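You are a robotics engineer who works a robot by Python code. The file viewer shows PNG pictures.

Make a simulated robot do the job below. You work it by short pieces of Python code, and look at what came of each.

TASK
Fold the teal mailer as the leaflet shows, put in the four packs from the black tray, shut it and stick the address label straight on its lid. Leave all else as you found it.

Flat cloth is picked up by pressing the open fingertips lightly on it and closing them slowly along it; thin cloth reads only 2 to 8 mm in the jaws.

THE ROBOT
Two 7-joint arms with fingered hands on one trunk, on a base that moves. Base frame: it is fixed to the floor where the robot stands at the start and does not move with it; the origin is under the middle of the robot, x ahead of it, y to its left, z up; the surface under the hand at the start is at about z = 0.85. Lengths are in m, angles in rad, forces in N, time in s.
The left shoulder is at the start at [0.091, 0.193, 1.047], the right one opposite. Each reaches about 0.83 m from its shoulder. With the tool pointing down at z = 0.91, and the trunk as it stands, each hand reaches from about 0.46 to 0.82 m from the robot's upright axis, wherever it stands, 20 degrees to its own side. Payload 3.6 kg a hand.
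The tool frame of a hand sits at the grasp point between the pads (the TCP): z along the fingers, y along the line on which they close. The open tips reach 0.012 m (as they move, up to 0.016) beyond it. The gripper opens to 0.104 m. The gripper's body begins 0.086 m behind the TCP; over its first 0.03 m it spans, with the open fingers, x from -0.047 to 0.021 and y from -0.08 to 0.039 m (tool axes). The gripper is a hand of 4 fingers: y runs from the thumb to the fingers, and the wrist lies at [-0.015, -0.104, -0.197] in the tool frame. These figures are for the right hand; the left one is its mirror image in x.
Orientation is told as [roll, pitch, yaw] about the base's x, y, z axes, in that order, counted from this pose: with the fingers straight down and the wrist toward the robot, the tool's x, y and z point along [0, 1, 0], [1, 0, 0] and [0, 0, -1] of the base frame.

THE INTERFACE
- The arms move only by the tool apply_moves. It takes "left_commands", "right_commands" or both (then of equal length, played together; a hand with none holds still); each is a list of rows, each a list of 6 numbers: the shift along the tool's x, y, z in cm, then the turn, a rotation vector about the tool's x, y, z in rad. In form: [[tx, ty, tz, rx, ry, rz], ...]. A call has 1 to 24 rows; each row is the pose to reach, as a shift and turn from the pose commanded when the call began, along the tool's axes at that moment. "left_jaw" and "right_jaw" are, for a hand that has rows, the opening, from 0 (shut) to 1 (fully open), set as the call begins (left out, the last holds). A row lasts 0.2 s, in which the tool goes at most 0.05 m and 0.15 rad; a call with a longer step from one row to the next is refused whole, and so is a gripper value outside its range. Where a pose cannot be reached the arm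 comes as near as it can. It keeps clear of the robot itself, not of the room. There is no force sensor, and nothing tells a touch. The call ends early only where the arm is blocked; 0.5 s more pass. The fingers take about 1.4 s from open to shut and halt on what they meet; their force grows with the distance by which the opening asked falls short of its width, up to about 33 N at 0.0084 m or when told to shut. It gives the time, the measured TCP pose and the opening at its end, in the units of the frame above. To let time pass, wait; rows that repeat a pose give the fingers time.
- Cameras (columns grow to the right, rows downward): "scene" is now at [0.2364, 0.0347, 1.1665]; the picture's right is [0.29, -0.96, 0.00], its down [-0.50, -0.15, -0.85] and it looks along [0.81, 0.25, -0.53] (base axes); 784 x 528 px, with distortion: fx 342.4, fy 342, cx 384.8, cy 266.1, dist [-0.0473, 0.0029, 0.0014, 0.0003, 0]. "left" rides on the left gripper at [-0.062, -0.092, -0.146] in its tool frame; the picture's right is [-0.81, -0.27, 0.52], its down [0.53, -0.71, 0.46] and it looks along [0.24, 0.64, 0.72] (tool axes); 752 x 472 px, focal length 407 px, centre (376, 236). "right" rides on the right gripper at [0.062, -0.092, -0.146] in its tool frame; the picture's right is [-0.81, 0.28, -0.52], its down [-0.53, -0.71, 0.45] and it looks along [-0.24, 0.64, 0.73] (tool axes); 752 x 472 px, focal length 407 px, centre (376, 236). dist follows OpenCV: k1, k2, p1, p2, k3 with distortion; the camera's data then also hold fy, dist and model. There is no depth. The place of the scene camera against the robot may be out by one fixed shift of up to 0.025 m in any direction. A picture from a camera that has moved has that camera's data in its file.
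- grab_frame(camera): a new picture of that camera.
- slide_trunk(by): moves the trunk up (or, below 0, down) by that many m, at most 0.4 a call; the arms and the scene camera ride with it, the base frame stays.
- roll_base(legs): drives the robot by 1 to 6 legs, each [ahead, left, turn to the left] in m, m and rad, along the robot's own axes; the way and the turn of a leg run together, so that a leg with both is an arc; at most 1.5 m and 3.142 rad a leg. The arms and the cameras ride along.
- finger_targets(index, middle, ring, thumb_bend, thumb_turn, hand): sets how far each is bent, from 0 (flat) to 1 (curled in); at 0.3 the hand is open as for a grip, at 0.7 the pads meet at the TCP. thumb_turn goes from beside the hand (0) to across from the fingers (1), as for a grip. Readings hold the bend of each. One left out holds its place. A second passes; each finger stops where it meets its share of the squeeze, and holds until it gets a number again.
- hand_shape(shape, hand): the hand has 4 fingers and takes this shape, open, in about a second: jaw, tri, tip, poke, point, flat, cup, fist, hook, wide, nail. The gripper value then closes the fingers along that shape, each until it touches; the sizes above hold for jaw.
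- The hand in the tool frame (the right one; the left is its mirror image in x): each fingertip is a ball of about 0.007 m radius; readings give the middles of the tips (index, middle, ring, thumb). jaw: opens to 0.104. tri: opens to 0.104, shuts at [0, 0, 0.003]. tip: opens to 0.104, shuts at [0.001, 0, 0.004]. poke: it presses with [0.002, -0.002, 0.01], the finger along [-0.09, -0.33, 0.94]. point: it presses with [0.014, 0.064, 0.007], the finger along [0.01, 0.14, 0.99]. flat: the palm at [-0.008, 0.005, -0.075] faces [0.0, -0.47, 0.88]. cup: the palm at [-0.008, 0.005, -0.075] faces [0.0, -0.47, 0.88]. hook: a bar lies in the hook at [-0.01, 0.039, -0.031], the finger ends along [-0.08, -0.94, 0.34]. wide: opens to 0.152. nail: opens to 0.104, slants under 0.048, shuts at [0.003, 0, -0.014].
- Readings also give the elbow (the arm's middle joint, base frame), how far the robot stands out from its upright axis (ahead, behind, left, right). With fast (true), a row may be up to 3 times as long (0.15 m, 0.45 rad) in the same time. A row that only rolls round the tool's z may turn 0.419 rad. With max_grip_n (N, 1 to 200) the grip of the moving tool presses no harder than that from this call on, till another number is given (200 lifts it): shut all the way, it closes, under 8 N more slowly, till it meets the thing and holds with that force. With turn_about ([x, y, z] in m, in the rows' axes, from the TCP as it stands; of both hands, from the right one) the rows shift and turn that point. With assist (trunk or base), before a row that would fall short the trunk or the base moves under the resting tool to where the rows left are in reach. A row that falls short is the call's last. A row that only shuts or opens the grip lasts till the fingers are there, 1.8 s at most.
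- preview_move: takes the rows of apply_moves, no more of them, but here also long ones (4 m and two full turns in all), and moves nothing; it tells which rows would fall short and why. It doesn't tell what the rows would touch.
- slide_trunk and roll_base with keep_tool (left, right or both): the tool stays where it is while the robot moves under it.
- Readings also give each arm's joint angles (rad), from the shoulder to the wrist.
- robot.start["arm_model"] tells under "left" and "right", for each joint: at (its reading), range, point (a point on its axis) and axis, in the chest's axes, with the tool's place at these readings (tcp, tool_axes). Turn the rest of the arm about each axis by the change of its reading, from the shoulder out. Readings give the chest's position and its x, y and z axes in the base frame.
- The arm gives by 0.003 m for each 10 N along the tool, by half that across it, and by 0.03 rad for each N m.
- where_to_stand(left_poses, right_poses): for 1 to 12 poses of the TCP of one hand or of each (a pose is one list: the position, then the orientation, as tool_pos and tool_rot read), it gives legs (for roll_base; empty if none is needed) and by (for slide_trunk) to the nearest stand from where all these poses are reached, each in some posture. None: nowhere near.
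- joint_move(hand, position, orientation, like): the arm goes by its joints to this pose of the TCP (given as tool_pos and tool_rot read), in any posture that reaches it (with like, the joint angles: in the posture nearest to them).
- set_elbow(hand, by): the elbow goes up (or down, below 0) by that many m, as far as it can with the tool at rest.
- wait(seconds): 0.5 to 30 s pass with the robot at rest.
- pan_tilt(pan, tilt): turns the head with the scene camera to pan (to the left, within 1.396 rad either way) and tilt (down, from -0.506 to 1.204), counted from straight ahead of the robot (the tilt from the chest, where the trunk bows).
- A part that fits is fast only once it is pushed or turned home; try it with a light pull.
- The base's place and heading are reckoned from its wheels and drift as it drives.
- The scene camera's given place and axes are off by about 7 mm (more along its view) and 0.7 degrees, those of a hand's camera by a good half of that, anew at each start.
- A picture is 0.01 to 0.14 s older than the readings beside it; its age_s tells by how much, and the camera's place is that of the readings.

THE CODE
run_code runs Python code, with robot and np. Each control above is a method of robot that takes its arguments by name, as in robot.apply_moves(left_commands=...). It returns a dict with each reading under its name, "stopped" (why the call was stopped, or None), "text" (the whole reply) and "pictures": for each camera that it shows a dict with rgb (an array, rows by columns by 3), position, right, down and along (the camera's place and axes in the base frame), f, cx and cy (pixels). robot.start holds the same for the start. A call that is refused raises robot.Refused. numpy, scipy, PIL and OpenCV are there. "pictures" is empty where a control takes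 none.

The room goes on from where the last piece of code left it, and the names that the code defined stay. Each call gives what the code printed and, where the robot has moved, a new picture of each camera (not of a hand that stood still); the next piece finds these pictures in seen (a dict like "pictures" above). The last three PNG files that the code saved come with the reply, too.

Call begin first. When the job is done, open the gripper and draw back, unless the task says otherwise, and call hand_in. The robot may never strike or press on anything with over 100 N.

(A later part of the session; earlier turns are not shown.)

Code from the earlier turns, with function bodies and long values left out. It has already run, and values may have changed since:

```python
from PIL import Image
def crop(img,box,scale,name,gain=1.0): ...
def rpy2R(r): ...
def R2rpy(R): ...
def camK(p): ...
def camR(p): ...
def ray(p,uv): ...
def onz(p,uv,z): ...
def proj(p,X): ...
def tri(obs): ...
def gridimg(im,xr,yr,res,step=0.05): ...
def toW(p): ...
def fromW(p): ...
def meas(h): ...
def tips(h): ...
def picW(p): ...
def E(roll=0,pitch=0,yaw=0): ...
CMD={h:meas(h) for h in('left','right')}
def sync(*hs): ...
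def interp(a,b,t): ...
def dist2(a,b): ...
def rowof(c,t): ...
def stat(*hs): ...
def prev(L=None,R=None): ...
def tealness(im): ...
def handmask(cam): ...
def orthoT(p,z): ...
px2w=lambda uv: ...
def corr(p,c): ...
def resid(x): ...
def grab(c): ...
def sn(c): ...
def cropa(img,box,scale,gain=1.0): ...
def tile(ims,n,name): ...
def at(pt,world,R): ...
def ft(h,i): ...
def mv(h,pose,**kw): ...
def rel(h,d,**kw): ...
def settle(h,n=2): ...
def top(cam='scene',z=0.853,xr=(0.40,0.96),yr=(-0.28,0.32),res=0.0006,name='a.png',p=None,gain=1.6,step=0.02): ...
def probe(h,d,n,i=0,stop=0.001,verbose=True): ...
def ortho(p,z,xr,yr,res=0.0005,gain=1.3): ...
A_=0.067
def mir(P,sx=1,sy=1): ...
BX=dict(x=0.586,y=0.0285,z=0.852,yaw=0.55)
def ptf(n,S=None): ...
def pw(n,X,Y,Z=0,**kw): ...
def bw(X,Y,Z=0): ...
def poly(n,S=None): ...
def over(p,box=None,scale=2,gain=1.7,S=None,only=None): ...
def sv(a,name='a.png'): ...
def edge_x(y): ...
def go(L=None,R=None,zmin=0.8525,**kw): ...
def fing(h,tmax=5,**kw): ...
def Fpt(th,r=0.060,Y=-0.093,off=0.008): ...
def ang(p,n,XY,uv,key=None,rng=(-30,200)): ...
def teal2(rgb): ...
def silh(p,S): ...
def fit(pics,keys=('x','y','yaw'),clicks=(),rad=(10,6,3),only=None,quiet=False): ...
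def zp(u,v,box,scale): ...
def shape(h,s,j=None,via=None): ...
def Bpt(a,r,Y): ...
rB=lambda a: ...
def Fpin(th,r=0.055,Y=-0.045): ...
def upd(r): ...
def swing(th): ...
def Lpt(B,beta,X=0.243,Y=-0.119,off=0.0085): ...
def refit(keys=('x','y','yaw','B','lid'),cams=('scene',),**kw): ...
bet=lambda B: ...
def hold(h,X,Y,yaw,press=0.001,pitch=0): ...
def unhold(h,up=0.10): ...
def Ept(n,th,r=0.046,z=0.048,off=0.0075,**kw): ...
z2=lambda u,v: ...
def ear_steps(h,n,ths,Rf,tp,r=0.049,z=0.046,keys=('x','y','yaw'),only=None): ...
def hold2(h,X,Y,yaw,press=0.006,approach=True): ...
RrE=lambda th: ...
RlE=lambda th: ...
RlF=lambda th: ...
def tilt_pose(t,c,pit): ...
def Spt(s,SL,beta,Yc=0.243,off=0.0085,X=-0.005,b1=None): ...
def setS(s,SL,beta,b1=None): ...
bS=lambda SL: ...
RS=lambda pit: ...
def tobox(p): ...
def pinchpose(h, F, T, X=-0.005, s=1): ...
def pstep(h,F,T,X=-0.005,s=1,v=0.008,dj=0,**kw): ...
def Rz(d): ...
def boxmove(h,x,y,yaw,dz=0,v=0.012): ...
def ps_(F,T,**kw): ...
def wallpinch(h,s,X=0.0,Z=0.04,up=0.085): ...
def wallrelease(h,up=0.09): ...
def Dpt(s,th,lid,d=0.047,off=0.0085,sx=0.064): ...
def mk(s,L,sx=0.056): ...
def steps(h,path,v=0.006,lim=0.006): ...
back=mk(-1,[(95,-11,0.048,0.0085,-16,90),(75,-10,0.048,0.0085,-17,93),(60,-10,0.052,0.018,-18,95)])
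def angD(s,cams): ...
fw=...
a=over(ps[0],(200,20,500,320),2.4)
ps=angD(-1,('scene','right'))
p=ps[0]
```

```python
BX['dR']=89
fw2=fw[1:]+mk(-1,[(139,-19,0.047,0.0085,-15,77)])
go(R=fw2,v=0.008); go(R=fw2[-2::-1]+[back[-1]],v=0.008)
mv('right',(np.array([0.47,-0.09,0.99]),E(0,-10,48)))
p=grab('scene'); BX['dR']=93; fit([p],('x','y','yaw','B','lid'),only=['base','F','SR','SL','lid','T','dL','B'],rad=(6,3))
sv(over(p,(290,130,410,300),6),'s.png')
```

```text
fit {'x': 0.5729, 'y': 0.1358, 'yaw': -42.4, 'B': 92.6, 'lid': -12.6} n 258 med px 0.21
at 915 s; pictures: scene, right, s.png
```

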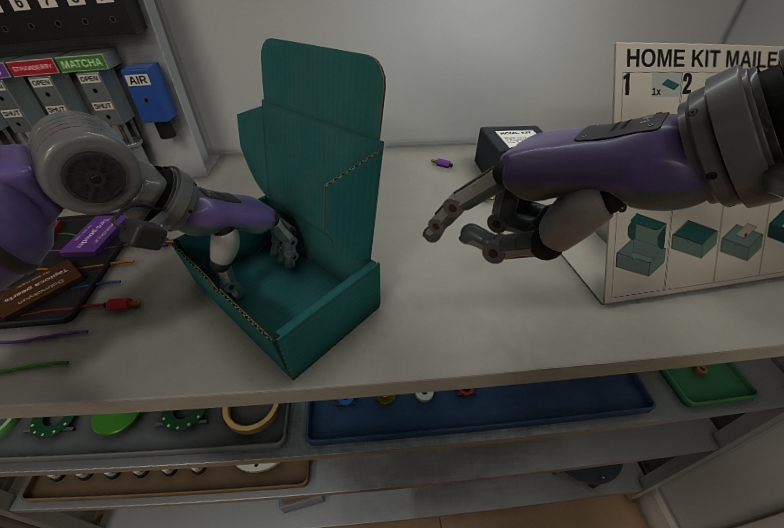

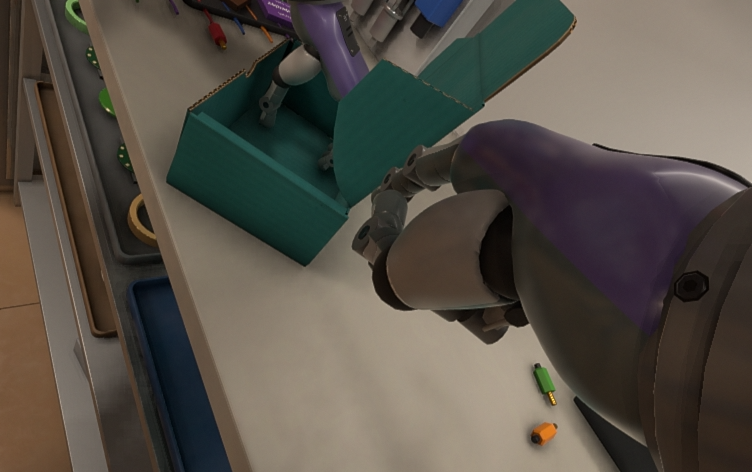

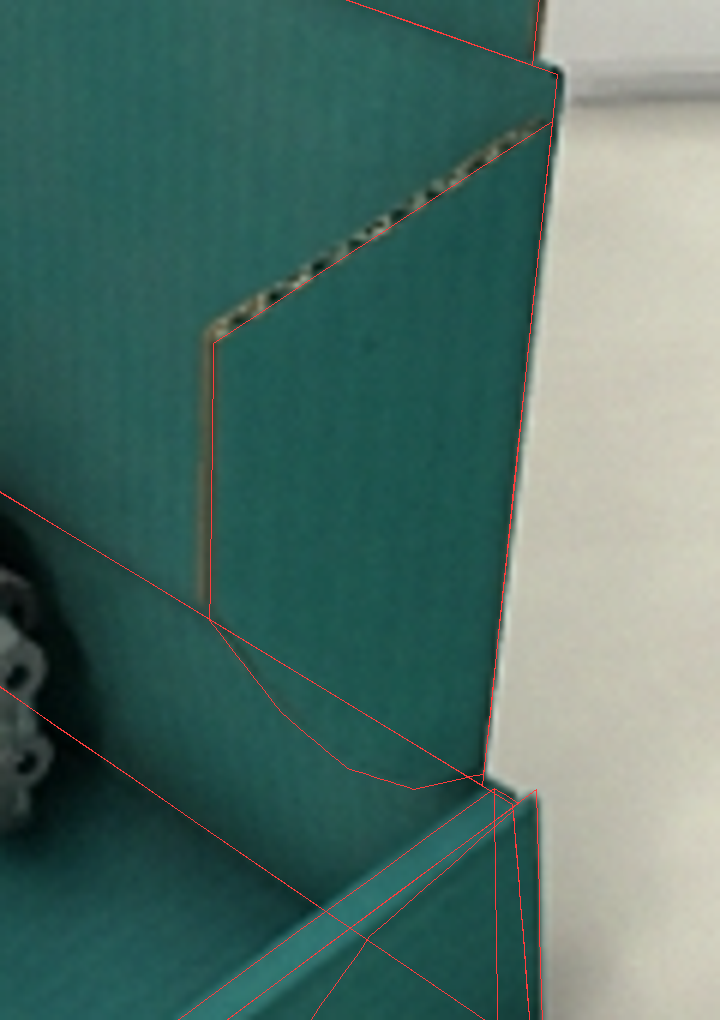

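```python
BX['dR']=94
mv('right',(np.array([0.47,-0.17,0.99]),E(0,-5,35))); shape('right','jaw',0.58)
def frontpinch(h,Y,Z=0.045,up=0.07):
    k='L' if h=='left' else 'R'; j='lj' if h=='left' else 'rj'
    P=at([0.0,0,0.003],pw('F',-A_-Z,Y,0),E(0,0,BX['yaw']))
    go(**{k:(P[0]+[0,0,up],P[1]),j:0.3}); settle(h); mv(h,P,v=0.02); settle(h)
    go(**{k:(None,None),j:0},max_grip_n=20,hold=6); print(tobox(tips(h)).round(4).tolist())
unhold('left',0.105)
frontpinch('left',0.035)
c0=np.array([BX['x'],BX['y']]); y0=BX['yaw']
for t in (0.25,0.5,0.75,1):
    c=c0+(np.array([0.595,0.065])-c0)*t; boxmove('left',c[0],c[1],y0+(31-y0)*t,dz=0.0003,v=0.012)
stat('left')
wallrelease('left',0.08)
mv('left',(np.array([0.50,0.30,1.0]),E(0,-5,-40)))
ps=refit(('x','y','yaw','B','lid'),('scene',),rad=(20,10,4)); sv(over(ps[0],(150,0,550,380),2.2),'s.png')
```

```text
right jaw [0.47, 0.47, 0.47, 0.47, 1.0] [[0.006, 0.0368, 0.0042], [-0.0107, 0.0377, 0.0037], [-0.0274, 0.0376, 0.0004], [-0.0001, -0.0382, 0.0031]]
[[-0.0609, 0.0326, 0.0451], [-0.0646, 0.0446, 0.0443], [-0.0674, 0.0615, 0.0491], [-0.0739, 0.0327, 0.0449]]
left pos [0.5168 0.0569 0.9017] rpy [-0.1  0.3 30.9] err mm [ 0.2 -1.9  0.6] deg 0.4 gap 0.0002 bend [0.7, 0.7, 0.72, 0.7, 1.0] q [2.313, 0.457, -1.607, 2.112, 1.154, -1.887, 2.115]
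fit {'x': 0.5916, 'y': 0.0885, 'yaw': 37.3, 'B': 85.6, 'lid': 1.6} n 359 med px 0.61
at 944 s; pictures: scene, right, left, s.png
```

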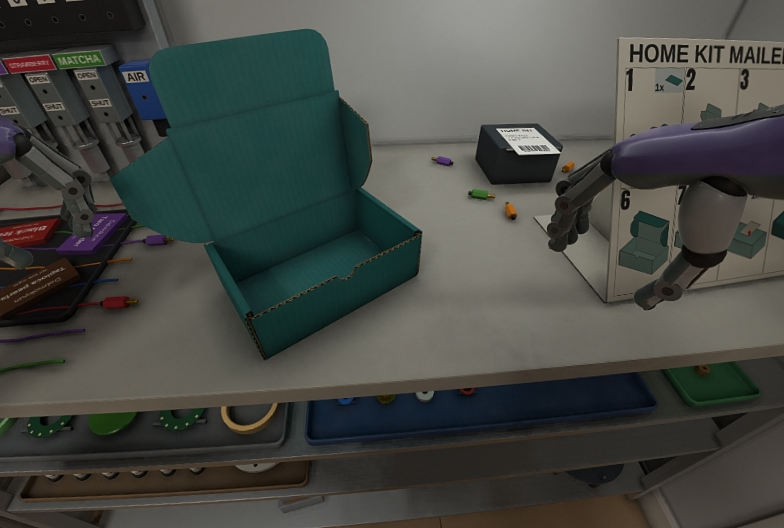

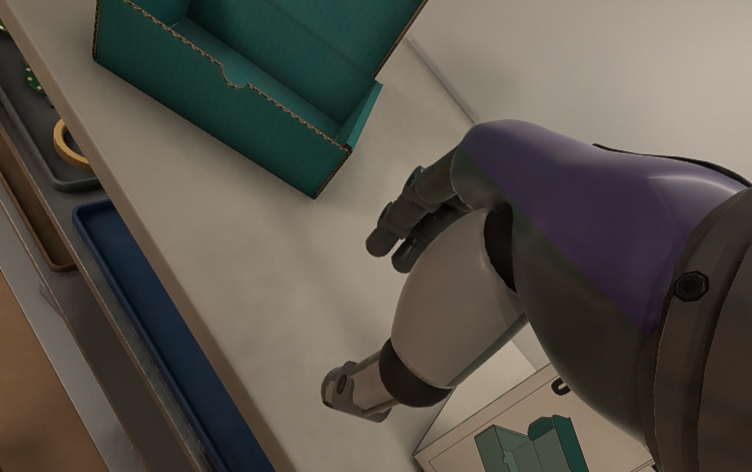

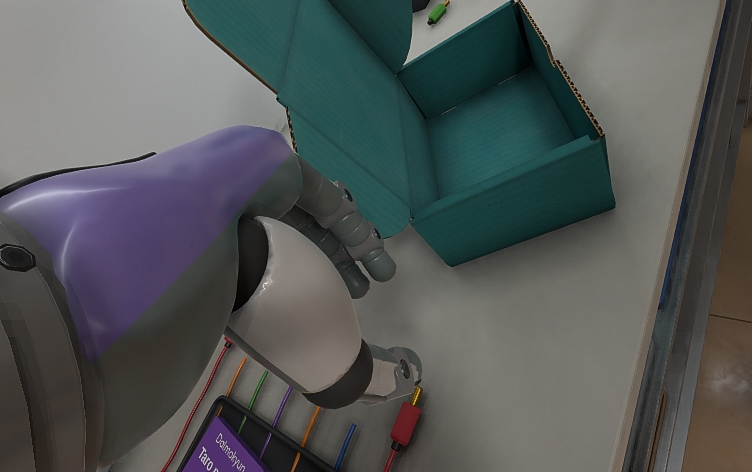

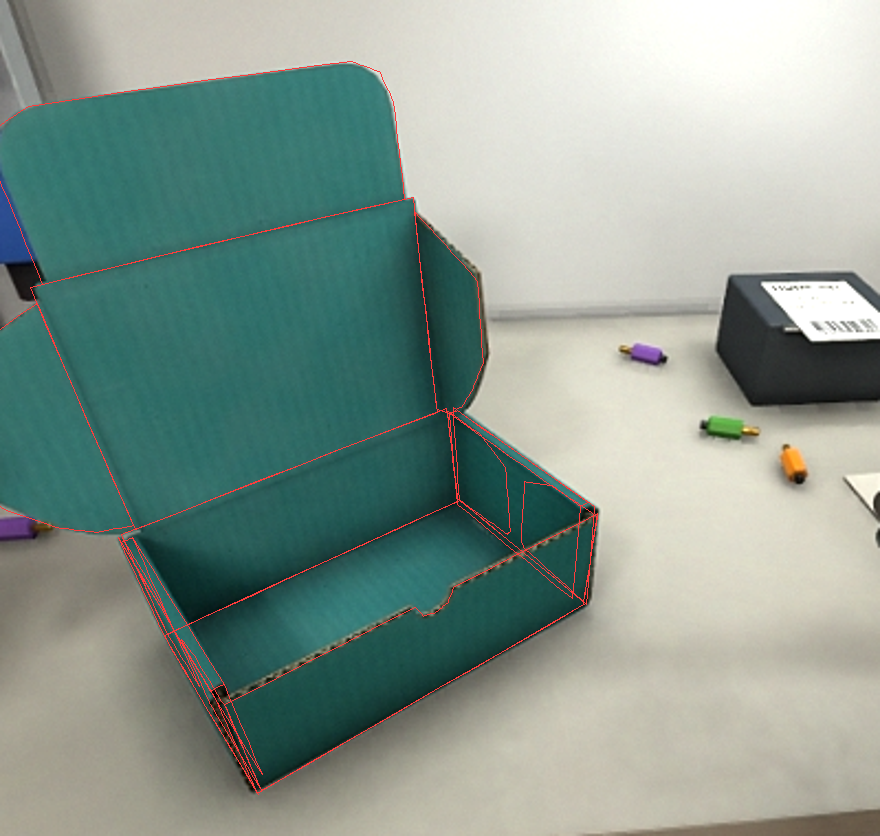

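```python
ps=refit(('x','y','yaw','B','lid','F','dR'),('scene','left','right'),rad=(8,5,3)); a=over(ps[1],(180,0,630,300),2)
mv('right',(np.array([0.52,-0.02,1.0]),E(0,0,37)))
hold2('right',-0.004,-0.028,0,press=0.005)
mv('left',(np.array([0.50,0.36,0.99]),E(0,-15,-55)))
shape('left','point')
ps=refit(('x','y','yaw','B','lid'),('scene','left'),rad=(8,5,3)); tile([a],1,'a.png')
```

```text
fit {'x': 0.5909, 'y': 0.0886, 'yaw': 36.9, 'B': 87.6, 'lid': -3.1, 'F': 88.1, 'dR': 94.6} n 779 med px 0.94
right holds, lag mm [1.  1.6 6.8] defl [[0.0, 0.0, 0.0], [0.0, 0.0, 0.0], [0.0, 0.0, 0.0], [0.0, 0.0, 0.0]] [0.8611 0.8616 0.8649 0.8612]
left point [0.29, 1.0, 1.0, 0.99, 0.87] [[-0.0133, 0.0631, 0.0011], [0.0103, -0.0071, -0.0566], [0.0247, -0.0092, -0.0629], [-0.0169, 0.0309, -0.027]]
fit {'x': 0.5912, 'y': 0.09, 'yaw': 36.4, 'B': 90.0, 'lid': -7.2} n 557 med px 1.10
at 954 s; pictures: scene, right, left, a.png
```

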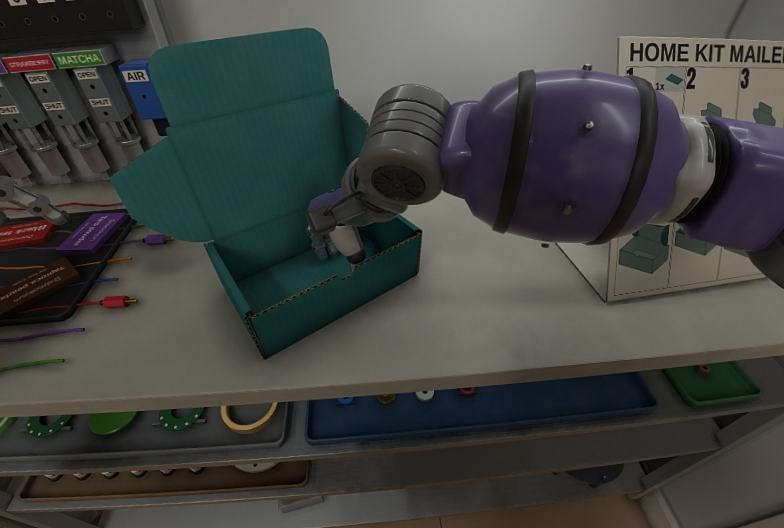

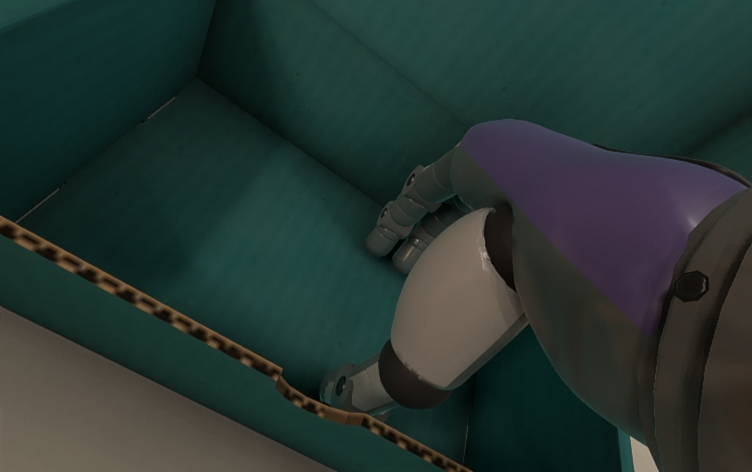

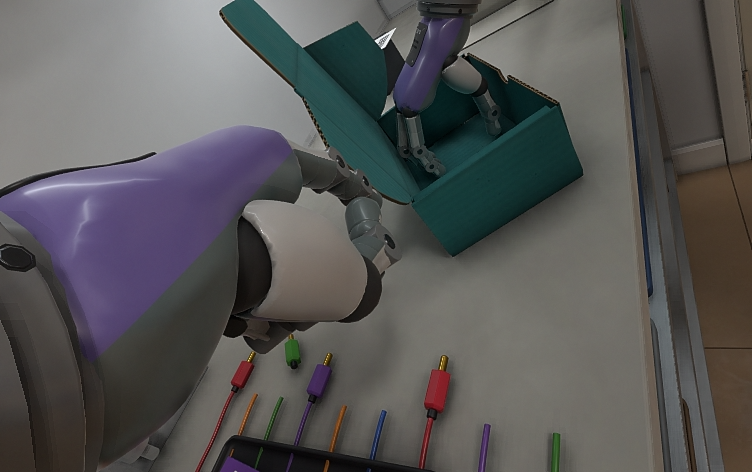

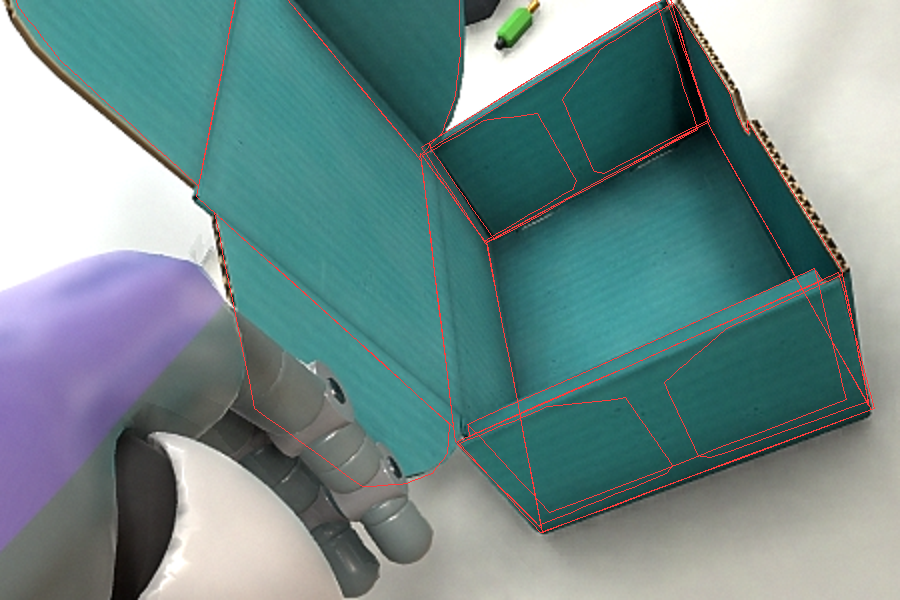

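```python
BX.update(B=91,lid=-9)
dpath=mk(1,[(0,-10,0.11,0.02,-20,96),(0,-10,0.048,0.02,-20,96),(5,-6,0.048,0.011,-20,96),(22,1,0.049,0.010,-20,96),(40,4,0.049,0.009,-19,96),(56,3,0.049,0.0085,-18,95),(75,-2,0.048,0.0085,-17,93),(95,-8,0.048,0.0085,-16,90),(115,-12,0.047,0.0085,-15,86),(126,-15,0.047,0.0085,-15,82),(135,-18,0.047,0.0085,-15,78)])
prev(L=dpath)
mv('left',dpath[0]); settle('left'); mv('left',dpath[1],v=0.012); stat('left')
p0=grab('scene')
ok=steps('left',dpath[2:6]); p1=grab('scene')
if ok: steps('left',dpath[6:9])
BX.update(dL=115,lid=-11); ps=refit(('x','y','yaw','B','lid'),('scene',),rad=(10,6,3),only=['base','F','SR','SL','lid','T','dR','B'])
tile([cropa(p0['rgb'],(60,20,360,320),2,1.7),cropa(p1['rgb'],(60,20,360,320),2,1.7),over(ps[0],(60,20,360,320),2)],3,'s.png')
```

```text
every row is in reach
left fingertips at the last pose, as now bent (base frame): [[0.673, 0.363, 0.989], [0.649, 0.445, 1.026], [0.659, 0.457, 1.031], [0.65, 0.393, 1.007]]
left pos [0.5622 0.3199 0.9553] rpy [  0.2 -20.5 -59.6] err mm [-1.4  0.1 -0.1] deg 0.5 gap 0.0961 bend [0.29, 1.0, 1.0, 0.99, 0.87] q [2.278, 1.407, -1.578, 1.599, 2.409, -1.038, -1.04]
 err [-1.   0.7  1. ] q [ 2.28  1.45 -1.57  1.68  2.38 -1.02 -0.99]
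 err [1.2 0.5 0.3] q [ 2.28  1.49 -1.56  1.78  2.36 -0.99 -0.94]
 err [0.6 0.3 1.3] q [ 2.28  1.51 -1.55  1.87  2.3  -0.96 -0.87]
 err [-0.7 -0.4 -0.7] q [ 2.28  1.51 -1.54  1.93  2.25 -0.93 -0.78]
 err [ 0.4 -0.6 -0.3] q [ 2.3   1.49 -1.52  1.97  2.16 -0.9  -0.65]
 err [-1.6  0.7 -1.2] q [ 2.31  1.45 -1.51  2.    2.06 -0.89 -0.49]
 err [-0.2  0.8  0.6] q [ 2.33  1.41 -1.51  2.01  1.95 -0.87 -0.33]
fit {'x': 0.5951, 'y': 0.0885, 'yaw': 35.7, 'B': 99.6, 'lid': -17.1} n 239 med px 0.54
at 966 s; pictures: scene, left, s.png
```

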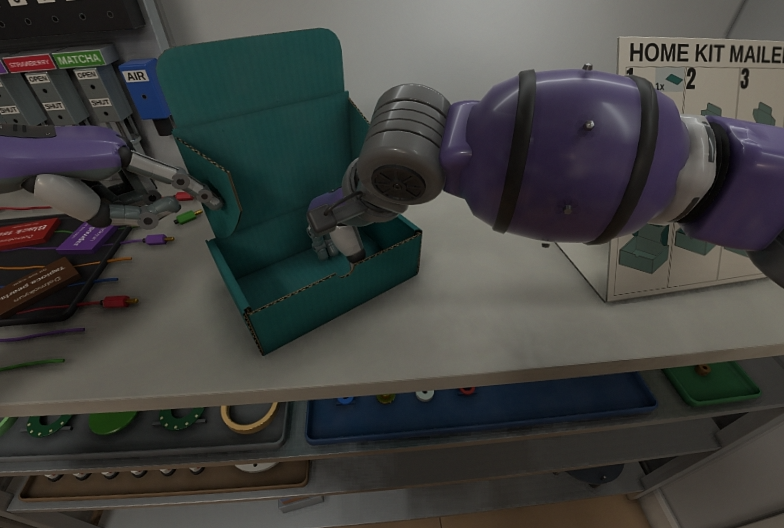

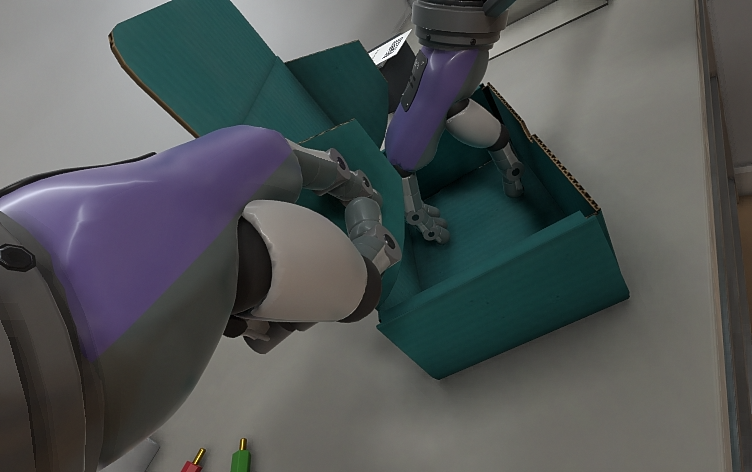

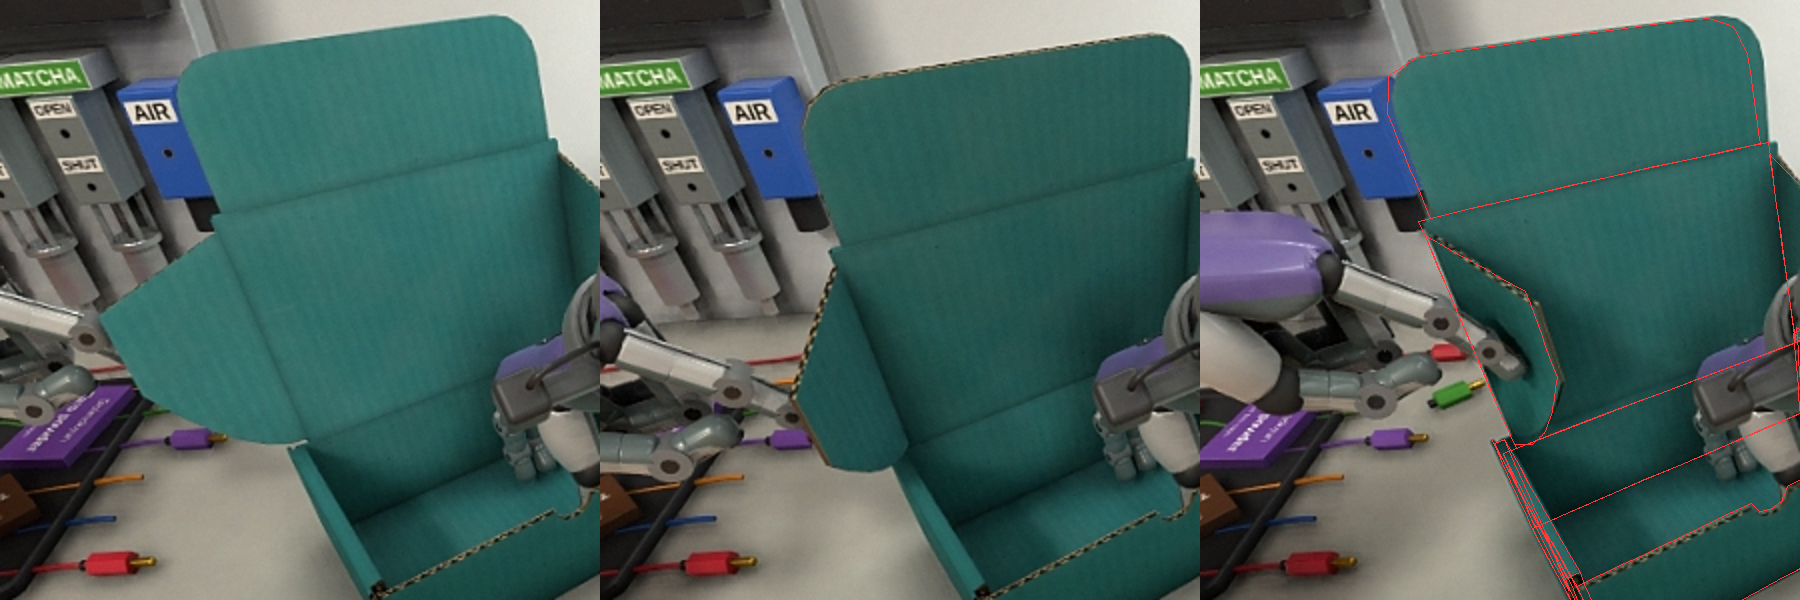

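```python
BX.update(B=92,lid=-6); ps=refit(('x','y','yaw','lid'),('scene','left'),rad=(8,5,3),only=['base','F','SR','SL','lid','T','dR','B'])
fw=mk(1,[(95,-6,0.047,0.0085,-16,90),(115,-9,0.047,0.0085,-15,86),(126,-12,0.047,0.0085,-15,82),(135,-15,0.047,0.0085,-15,78)])
backL=mk(1,[(75,-6,0.048,0.0085,-17,93),(60,-6,0.052,0.02,-18,95)])
steps('left',fw[2:]); go(L=fw[-2::-1]+backL,v=0.008)
BX['dL']=90; ps=refit(('x','y','yaw','lid'),('scene','left'),rad=(8,5,3),only=['base','F','SR','SL','lid','T','dR','B'])
tile([over(ps[0],(150,110,270,280),5),over(ps[1],(250,0,450,283),3)],2,'s.png')
```

```text
fit {'x': 0.5943, 'y': 0.0892, 'yaw': 35.4, 'lid': -1.7} n 409 med px 0.46
 err [-0.4 -0.7  1.7] q [ 2.33  1.39 -1.52  2.04  1.86 -0.83 -0.22]
 err [-1.6 -1.   1. ] q [ 2.34  1.38 -1.52  2.07  1.75 -0.82 -0.06]
fit {'x': 0.5942, 'y': 0.0893, 'yaw': 35.2, 'lid': -4.8} n 429 med px 0.56
Traceback (most recent call last):
  File "code122", line 6, in <module>
    tile([over(ps[0],(150,110,270,280),5),over(ps[1],(250,0,450,283),3)],2,'s.png')
    ~~~~^^^^^^^^^^^^^^^^^^^^^^^^^^^^^^^^^^^^^^^^^^^^^^^^^^^^^^^^^^^^^^^^^^^^^^^^^^^
  File "code12", line 8, in tile
    Image.fromarray(np.vstack([np.hstack(ims[i:i+n]) for i in range(0,len(ims),n)])).save(name)
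                               ~~~~~~~~~^^^^^^^^^^^^
ValueError: all the input array dimensions except for the concatenation axis must match exactly, but along dimension 0, the array at index 0 has size 850 and the array at index 1 has size 849
at 970 s; pictures: scene, right, left
```

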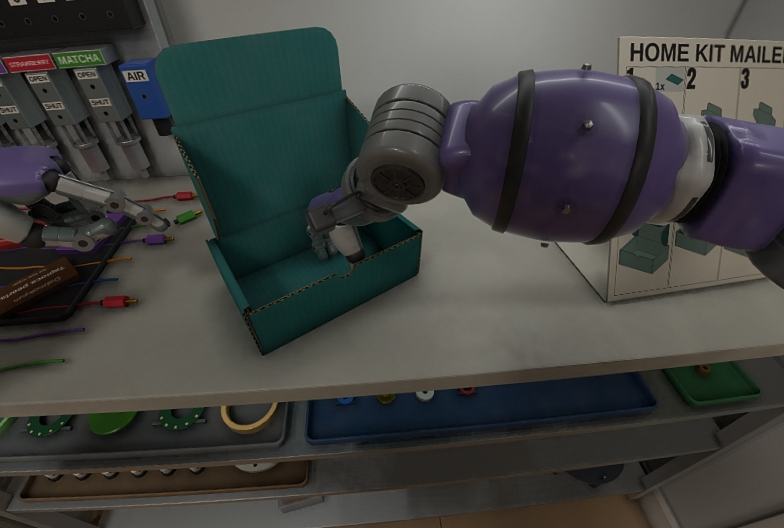

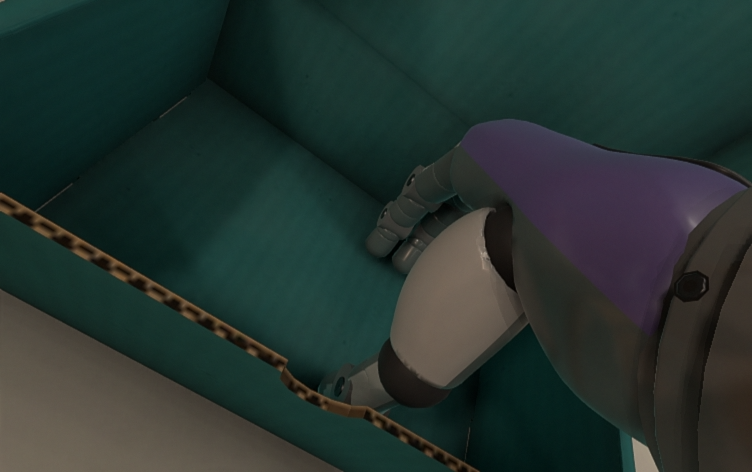

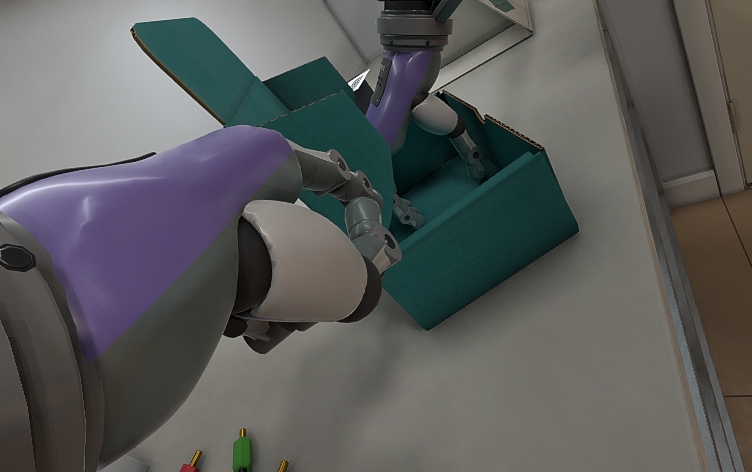

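```python
def tile(ims,n,name):
    H=max(i.shape[0] for i in ims); Wd=max(i.shape[1] for i in ims); ims=list(ims)
    while len(ims)%n: ims.append(np.zeros((H,Wd,3),np.uint8))
    ims=[np.pad(i,((0,H-i.shape[0]),(0,Wd-i.shape[1]),(0,0))) for i in ims]
    Image.fromarray(np.vstack([np.hstack(ims[i:i+n]) for i in range(0,len(ims),n)])).save(name)
tile([over(ps[0],(150,110,270,280),5),over(ps[1],(250,0,450,283),3)],2,'s.png')
for a in (85,90,95,100): print(a,proj(ps[0],np.array([pw('dL',0.24,0.1605,0,dL=a),pw('dL',0.196,0.1605,0,dL=a)])).round(1).tolist())
```

```text
85 [[186.6, 181.1], [204.8, 223.3]]
90 [[193.2, 179.2], [210.8, 221.4]]
95 [[199.5, 177.2], [216.5, 219.3]]
100 [[205.6, 175.1], [221.9, 217.0]]
at 970 s; pictures: s.png
```

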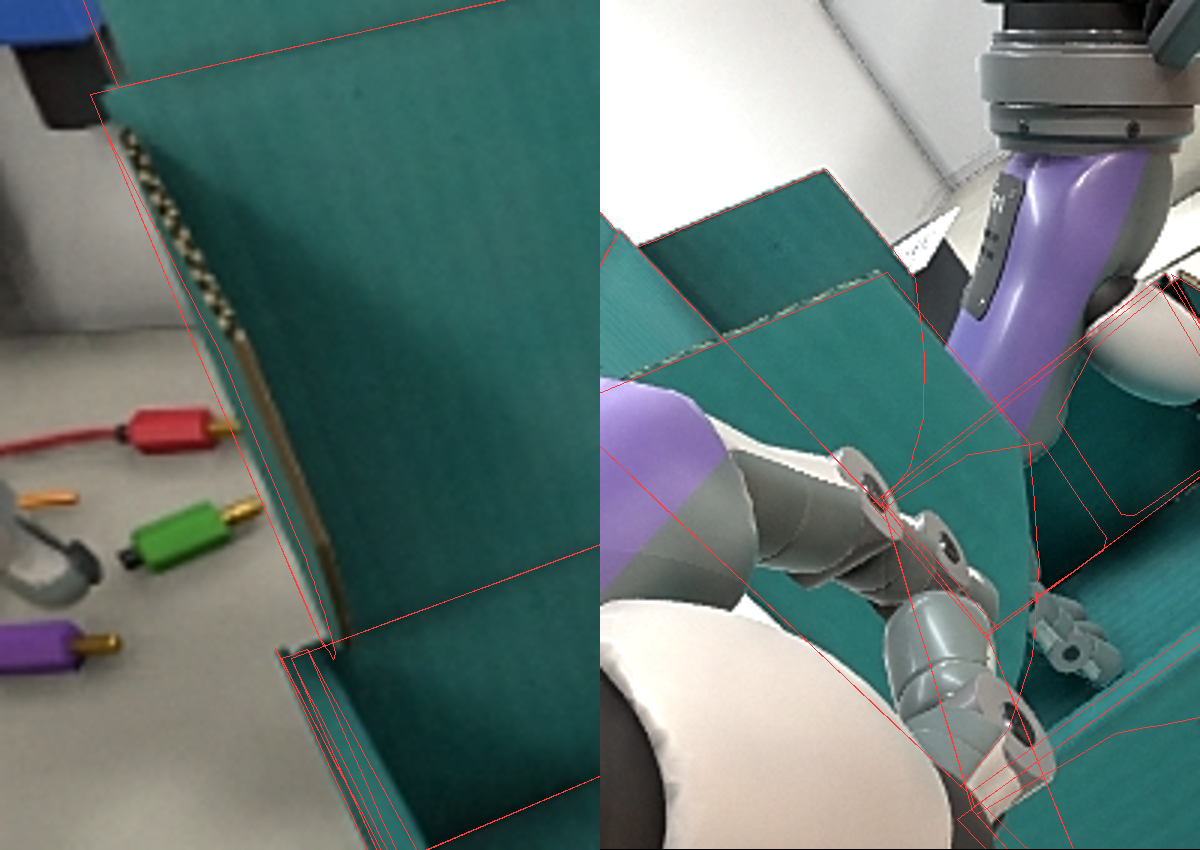

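```python
BX.update(dL=92,dR=93)
mv('left',(CMD['left'][0]+Rz(BX['yaw'])@[-0.05,0.05,0.02],CMD['left'][1]))
shape('left','jaw',0.35)
unhold('right',0.10); rel('right',Rz(BX['yaw'])@[-0.06,-0.02,0.03])
ps=refit(('x','y','yaw','lid'),('scene','left'),rad=(8,5,3))
wallpinch('left',1,X=-0.031,Z=0.045,up=0.06)
ps=refit(('x','y','yaw','lid'),('scene','right'),rad=(10,6,3)); sv(over(ps[0],(100,0,500,380),2.2),'s.png')
def Tp(l,T,pt,r=0.048,Y=-0.025): return at([0,0,0.003],pw('T',0.269+r,Y,0,lid=l,T=T),E(0,pt,BX['yaw']))
l0=BX['lid']
tp_=[Tp(l0,0,-15),Tp(l0,10,-22),Tp(-8,25,-27),Tp(-15,42,-32),Tp(-22,58,-36),Tp(-28,74,-40),Tp(-33,90,-45),Tp(-37,104,-50)]
prev(R=[(tp_[0][0]+[0,0,0.04],tp_[0][1])]+tp_)
```

```text
left jaw [0.56, 0.56, 0.56, 0.55, 1.0] [[-0.0059, 0.025, 0.0043], [0.0107, 0.0256, 0.003], [0.0273, 0.0255, 0.0001], [-0.0003, -0.0262, 0.0024]]
fit {'x': 0.5941, 'y': 0.0891, 'yaw': 35.3, 'lid': -4.9} n 603 med px 0.99
[[-0.0424, 0.0975, 0.0456], [-0.0302, 0.0981, 0.0445], [-0.0121, 0.1007, 0.0493], [-0.0409, 0.117, 0.046]]
fit {'x': 0.6019, 'y': 0.1037, 'yaw': 43.0, 'lid': -3.5} n 246 med px 0.75
every row is in reach
right fingertips at the last pose, as now bent (base frame): [[0.783, 0.332, 1.075], [0.79, 0.317, 1.074], [0.795, 0.301, 1.077], [0.742, 0.304, 1.017]]
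at 987 s; pictures: scene, right, left, s.png
```

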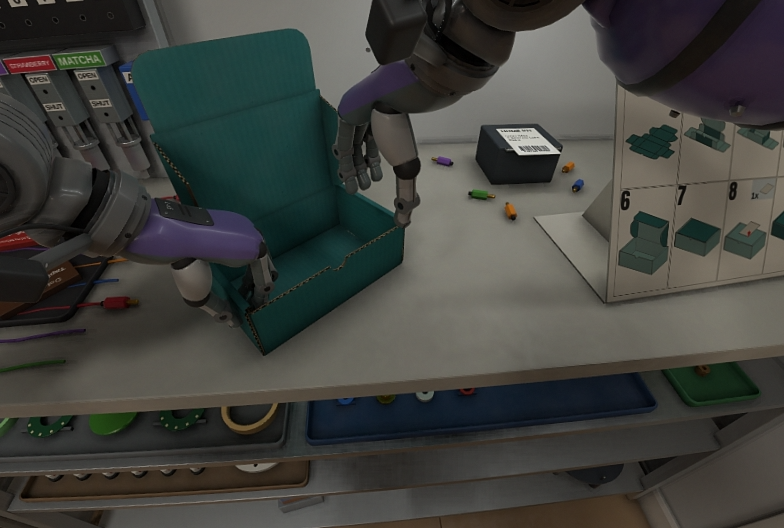

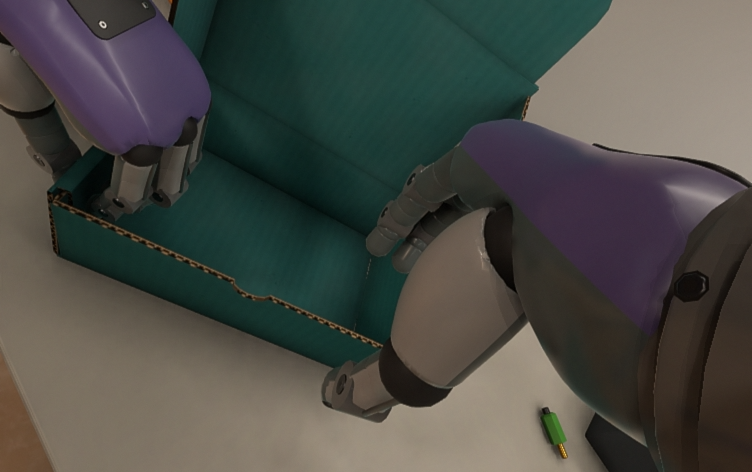

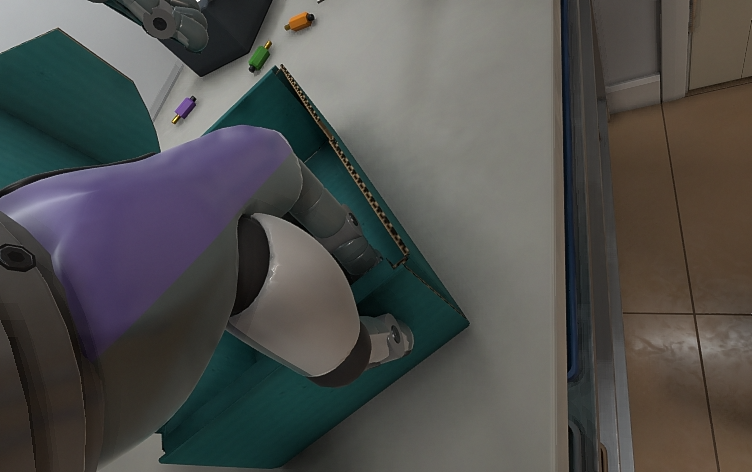

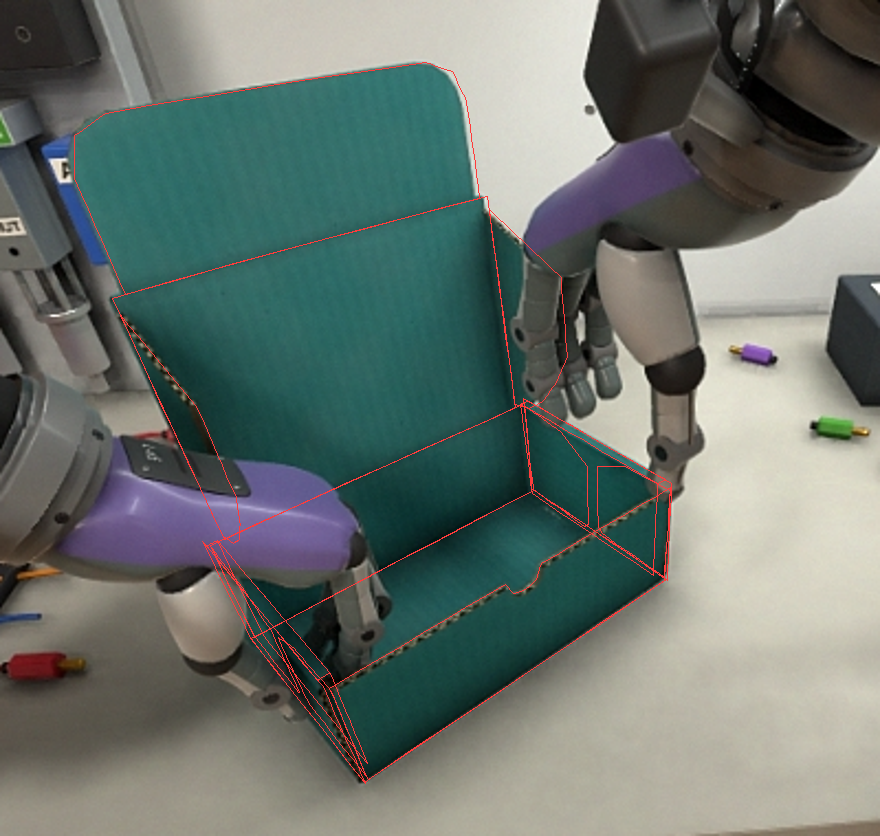

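```python
mv('right',(np.array([0.54,-0.02,1.13]),E(0,-15,33)))
boxmove('left',0.592,0.085,31,dz=-0.002,v=0.008)
ps=refit(('x','y','yaw','lid'),('scene','right'),rad=(10,6,3))
l0=BX['lid']; P=Tp(l0,0,-15)
go(R=(P[0]+[0,0,0.045]+Rz(BX['yaw'])@[-0.05,0,0],P[1]),rj=0.4); mv('right',(P[0]+[0,0,0.045],P[1])); settle('right'); mv('right',P,v=0.012); settle('right'); stat('right')
ps=refit(('x','y','yaw','lid'),('scene',),rad=(6,3)); sv(over(ps[0],(100,0,500,380),2.2),'s.png'); print(tobox(tips('right')).round(4), tobox(pw('T',0.269+0.048,-0.025,0)))
```

```text
fit {'x': 0.6, 'y': 0.0977, 'yaw': 38.7, 'lid': -5.2} n 469 med px 0.31
right pos [0.6729 0.1244 1.1051] rpy [  0.2 -14.9  38.6] err mm [-0.1  0.3  0.5] deg 0.2 gap 0.0422 bend [0.54, 0.54, 0.54, 0.53, 1.0] q [2.47, 0.157, -1.356, 1.208, 1.381, -1.089, 0.471]
fit {'x': 0.5976, 'y': 0.0939, 'yaw': 36.9, 'lid': -3.2} n 295 med px 0.52
[[ 0.1068 -0.0136  0.2564]
 [ 0.1065 -0.0301  0.2562]
 [ 0.1072 -0.0468  0.2607]
 [ 0.0509 -0.0219  0.2429]] [[ 0.0681 -0.025   0.2499]]
at 996 s; pictures: scene, right, left, s.png
```

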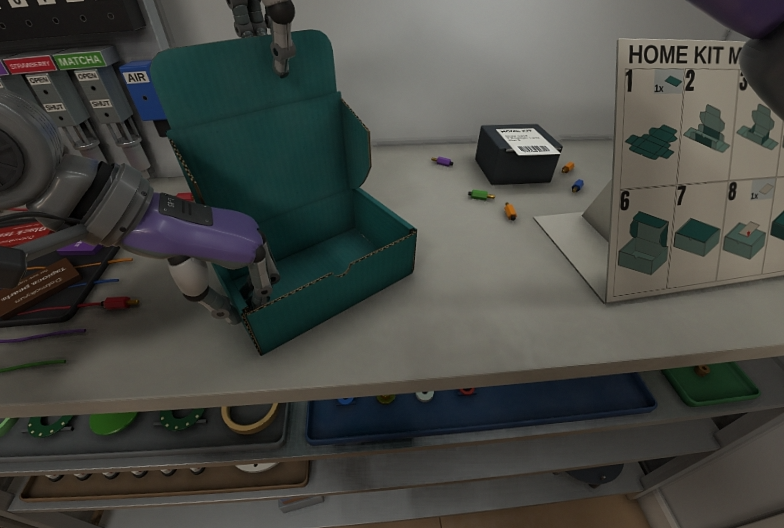

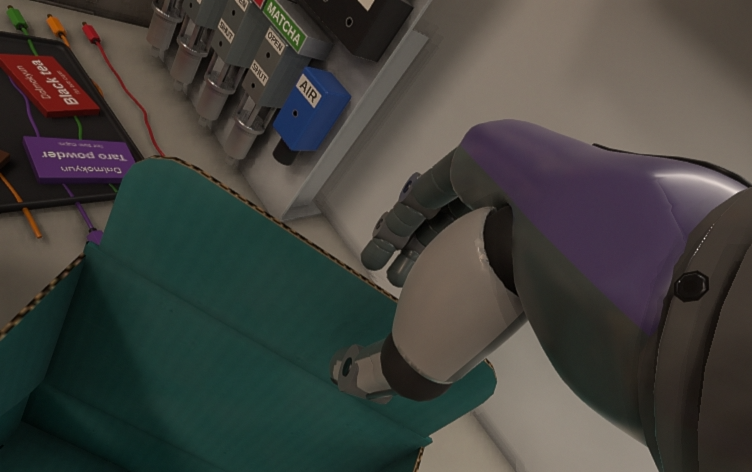

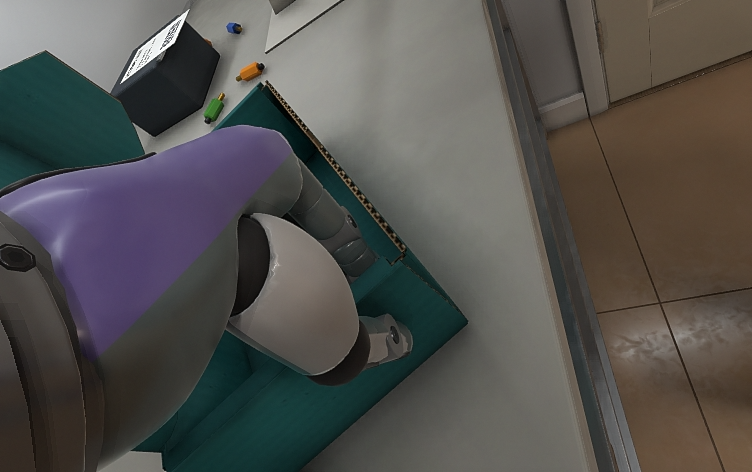

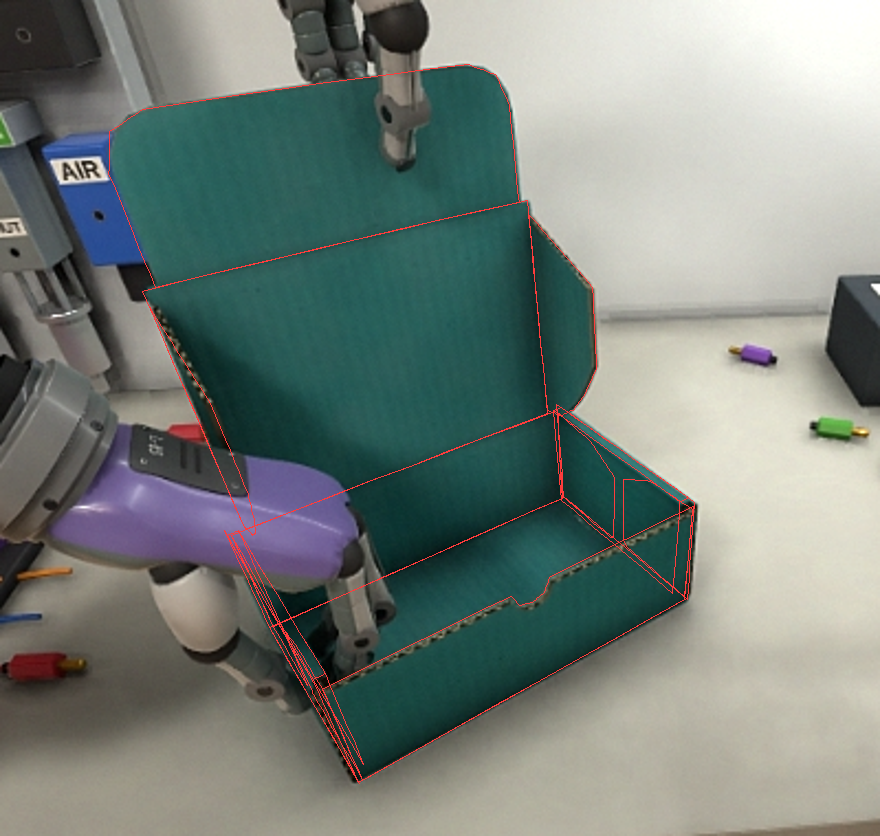

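```python
ps=refit(('x','y','yaw','lid'),('scene','right'),rad=(8,5,3))
l0=BX['lid']; mv('right',Tp(l0,0,-15)); go(R=(None,None),rj=0,max_grip_n=14,hold=8); print(tobox(tips('right')).round(4),tobox(pw('T',0.269+0.048,-0.025,0)))
tp_=[Tp(l0,10,-22),Tp(-8,25,-27),Tp(-15,42,-32),Tp(-22,58,-36),Tp(-28,74,-40),Tp(-33,90,-45),Tp(-37,104,-50)]
steps('right',tp_[:3],v=0.004)
BX.update(lid=-15,T=42); ps=refit(('x','y','yaw','lid','T'),('scene','right'),rad=(12,6,3)); tile([over(ps[0],(100,0,500,380),2),over(ps[1],(0,0,752,472),1.5)],2,'s.png')
```

```text
fit {'x': 0.5976, 'y': 0.0938, 'yaw': 36.6, 'lid': -3.5} n 349 med px 0.55
[[ 0.0716 -0.0222  0.2491]
 [ 0.0708 -0.0358  0.2494]
 [ 0.0708 -0.0533  0.2507]
 [ 0.0596 -0.0242  0.246 ]] [[ 0.0692 -0.025   0.2499]]
 err [0.1 0.6 0.4] q [ 2.48  0.29 -1.41  1.47  1.24 -1.    0.7 ]
 err [0.2 0.1 2.8] q [ 2.45  0.34 -1.41  1.55  1.12 -0.94  0.79]
 err [-2.2 -1.   5.4] q [ 2.4   0.36 -1.41  1.61  0.98 -0.87  0.87]
fit {'x': 0.5901, 'y': 0.0829, 'yaw': 29.5, 'lid': -13.3, 'T': 23.3} n 301 med px 0.59
at 1004 s; pictures: scene, right
```

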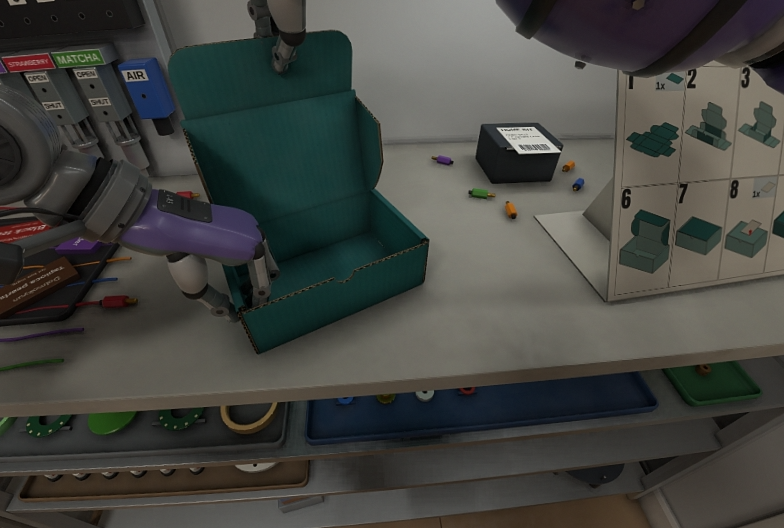

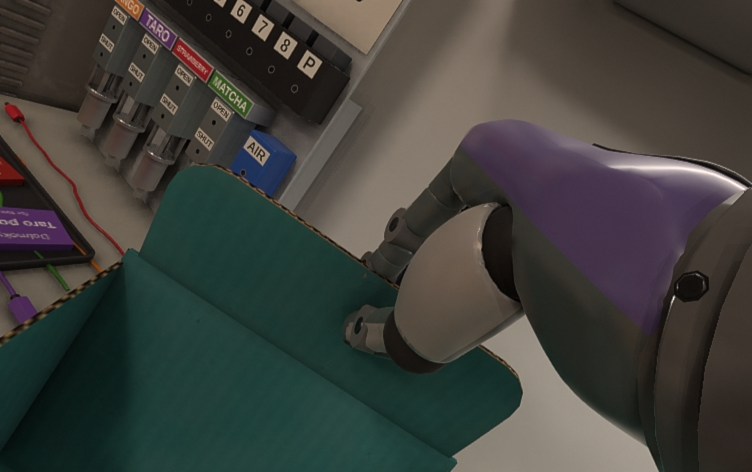

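```python
def toflat(n,p):
    Rm,t=ptf(n,BX); return Rm.T@(np.array(p)-t)
pc=(tips('right')[:2].mean(0)+tips('right')[3])/2; print(toflat('T',pc))
p_,R_=meas('right'); fl=toflat('T',p_+R_@[0,0,0.003]); print(fl)
rT,YT=fl[0]-0.269,fl[1]; hy=36.0
def Tp(l,T,pt): return at([0,0,0.003],pw('T',0.269+rT,YT,0,lid=l,T=T),E(0,pt,hy))
steps('right',[Tp(-18,45,-35),Tp(-22,58,-39),Tp(-27,72,-43)],v=0.004,lim=0.008)
BX.update(lid=-26,T=65); ps=refit(('x','y','yaw','lid','T'),('scene','right'),rad=(12,6,3)); tile([over(ps[0],(100,0,500,380),2),over(ps[1],(0,0,752,472),1.5)],2,'s.png')
```

```text
[ 0.3148 -0.011   0.0018]
[ 0.3161 -0.0101 -0.0025]
 err [-1.6 -0.4  7.8] q [ 2.37  0.4  -1.4   1.7   0.86 -0.87  0.97]
 err [-0.3 -0.8  8.7] q [ 2.31  0.42 -1.39  1.74  0.71 -0.85  1.04]
HALT
fit {'x': 0.5907, 'y': 0.0818, 'yaw': 28.6, 'lid': -18.8, 'T': 61.1} n 325 med px 0.54
at 1006 s; pictures: scene, right
```

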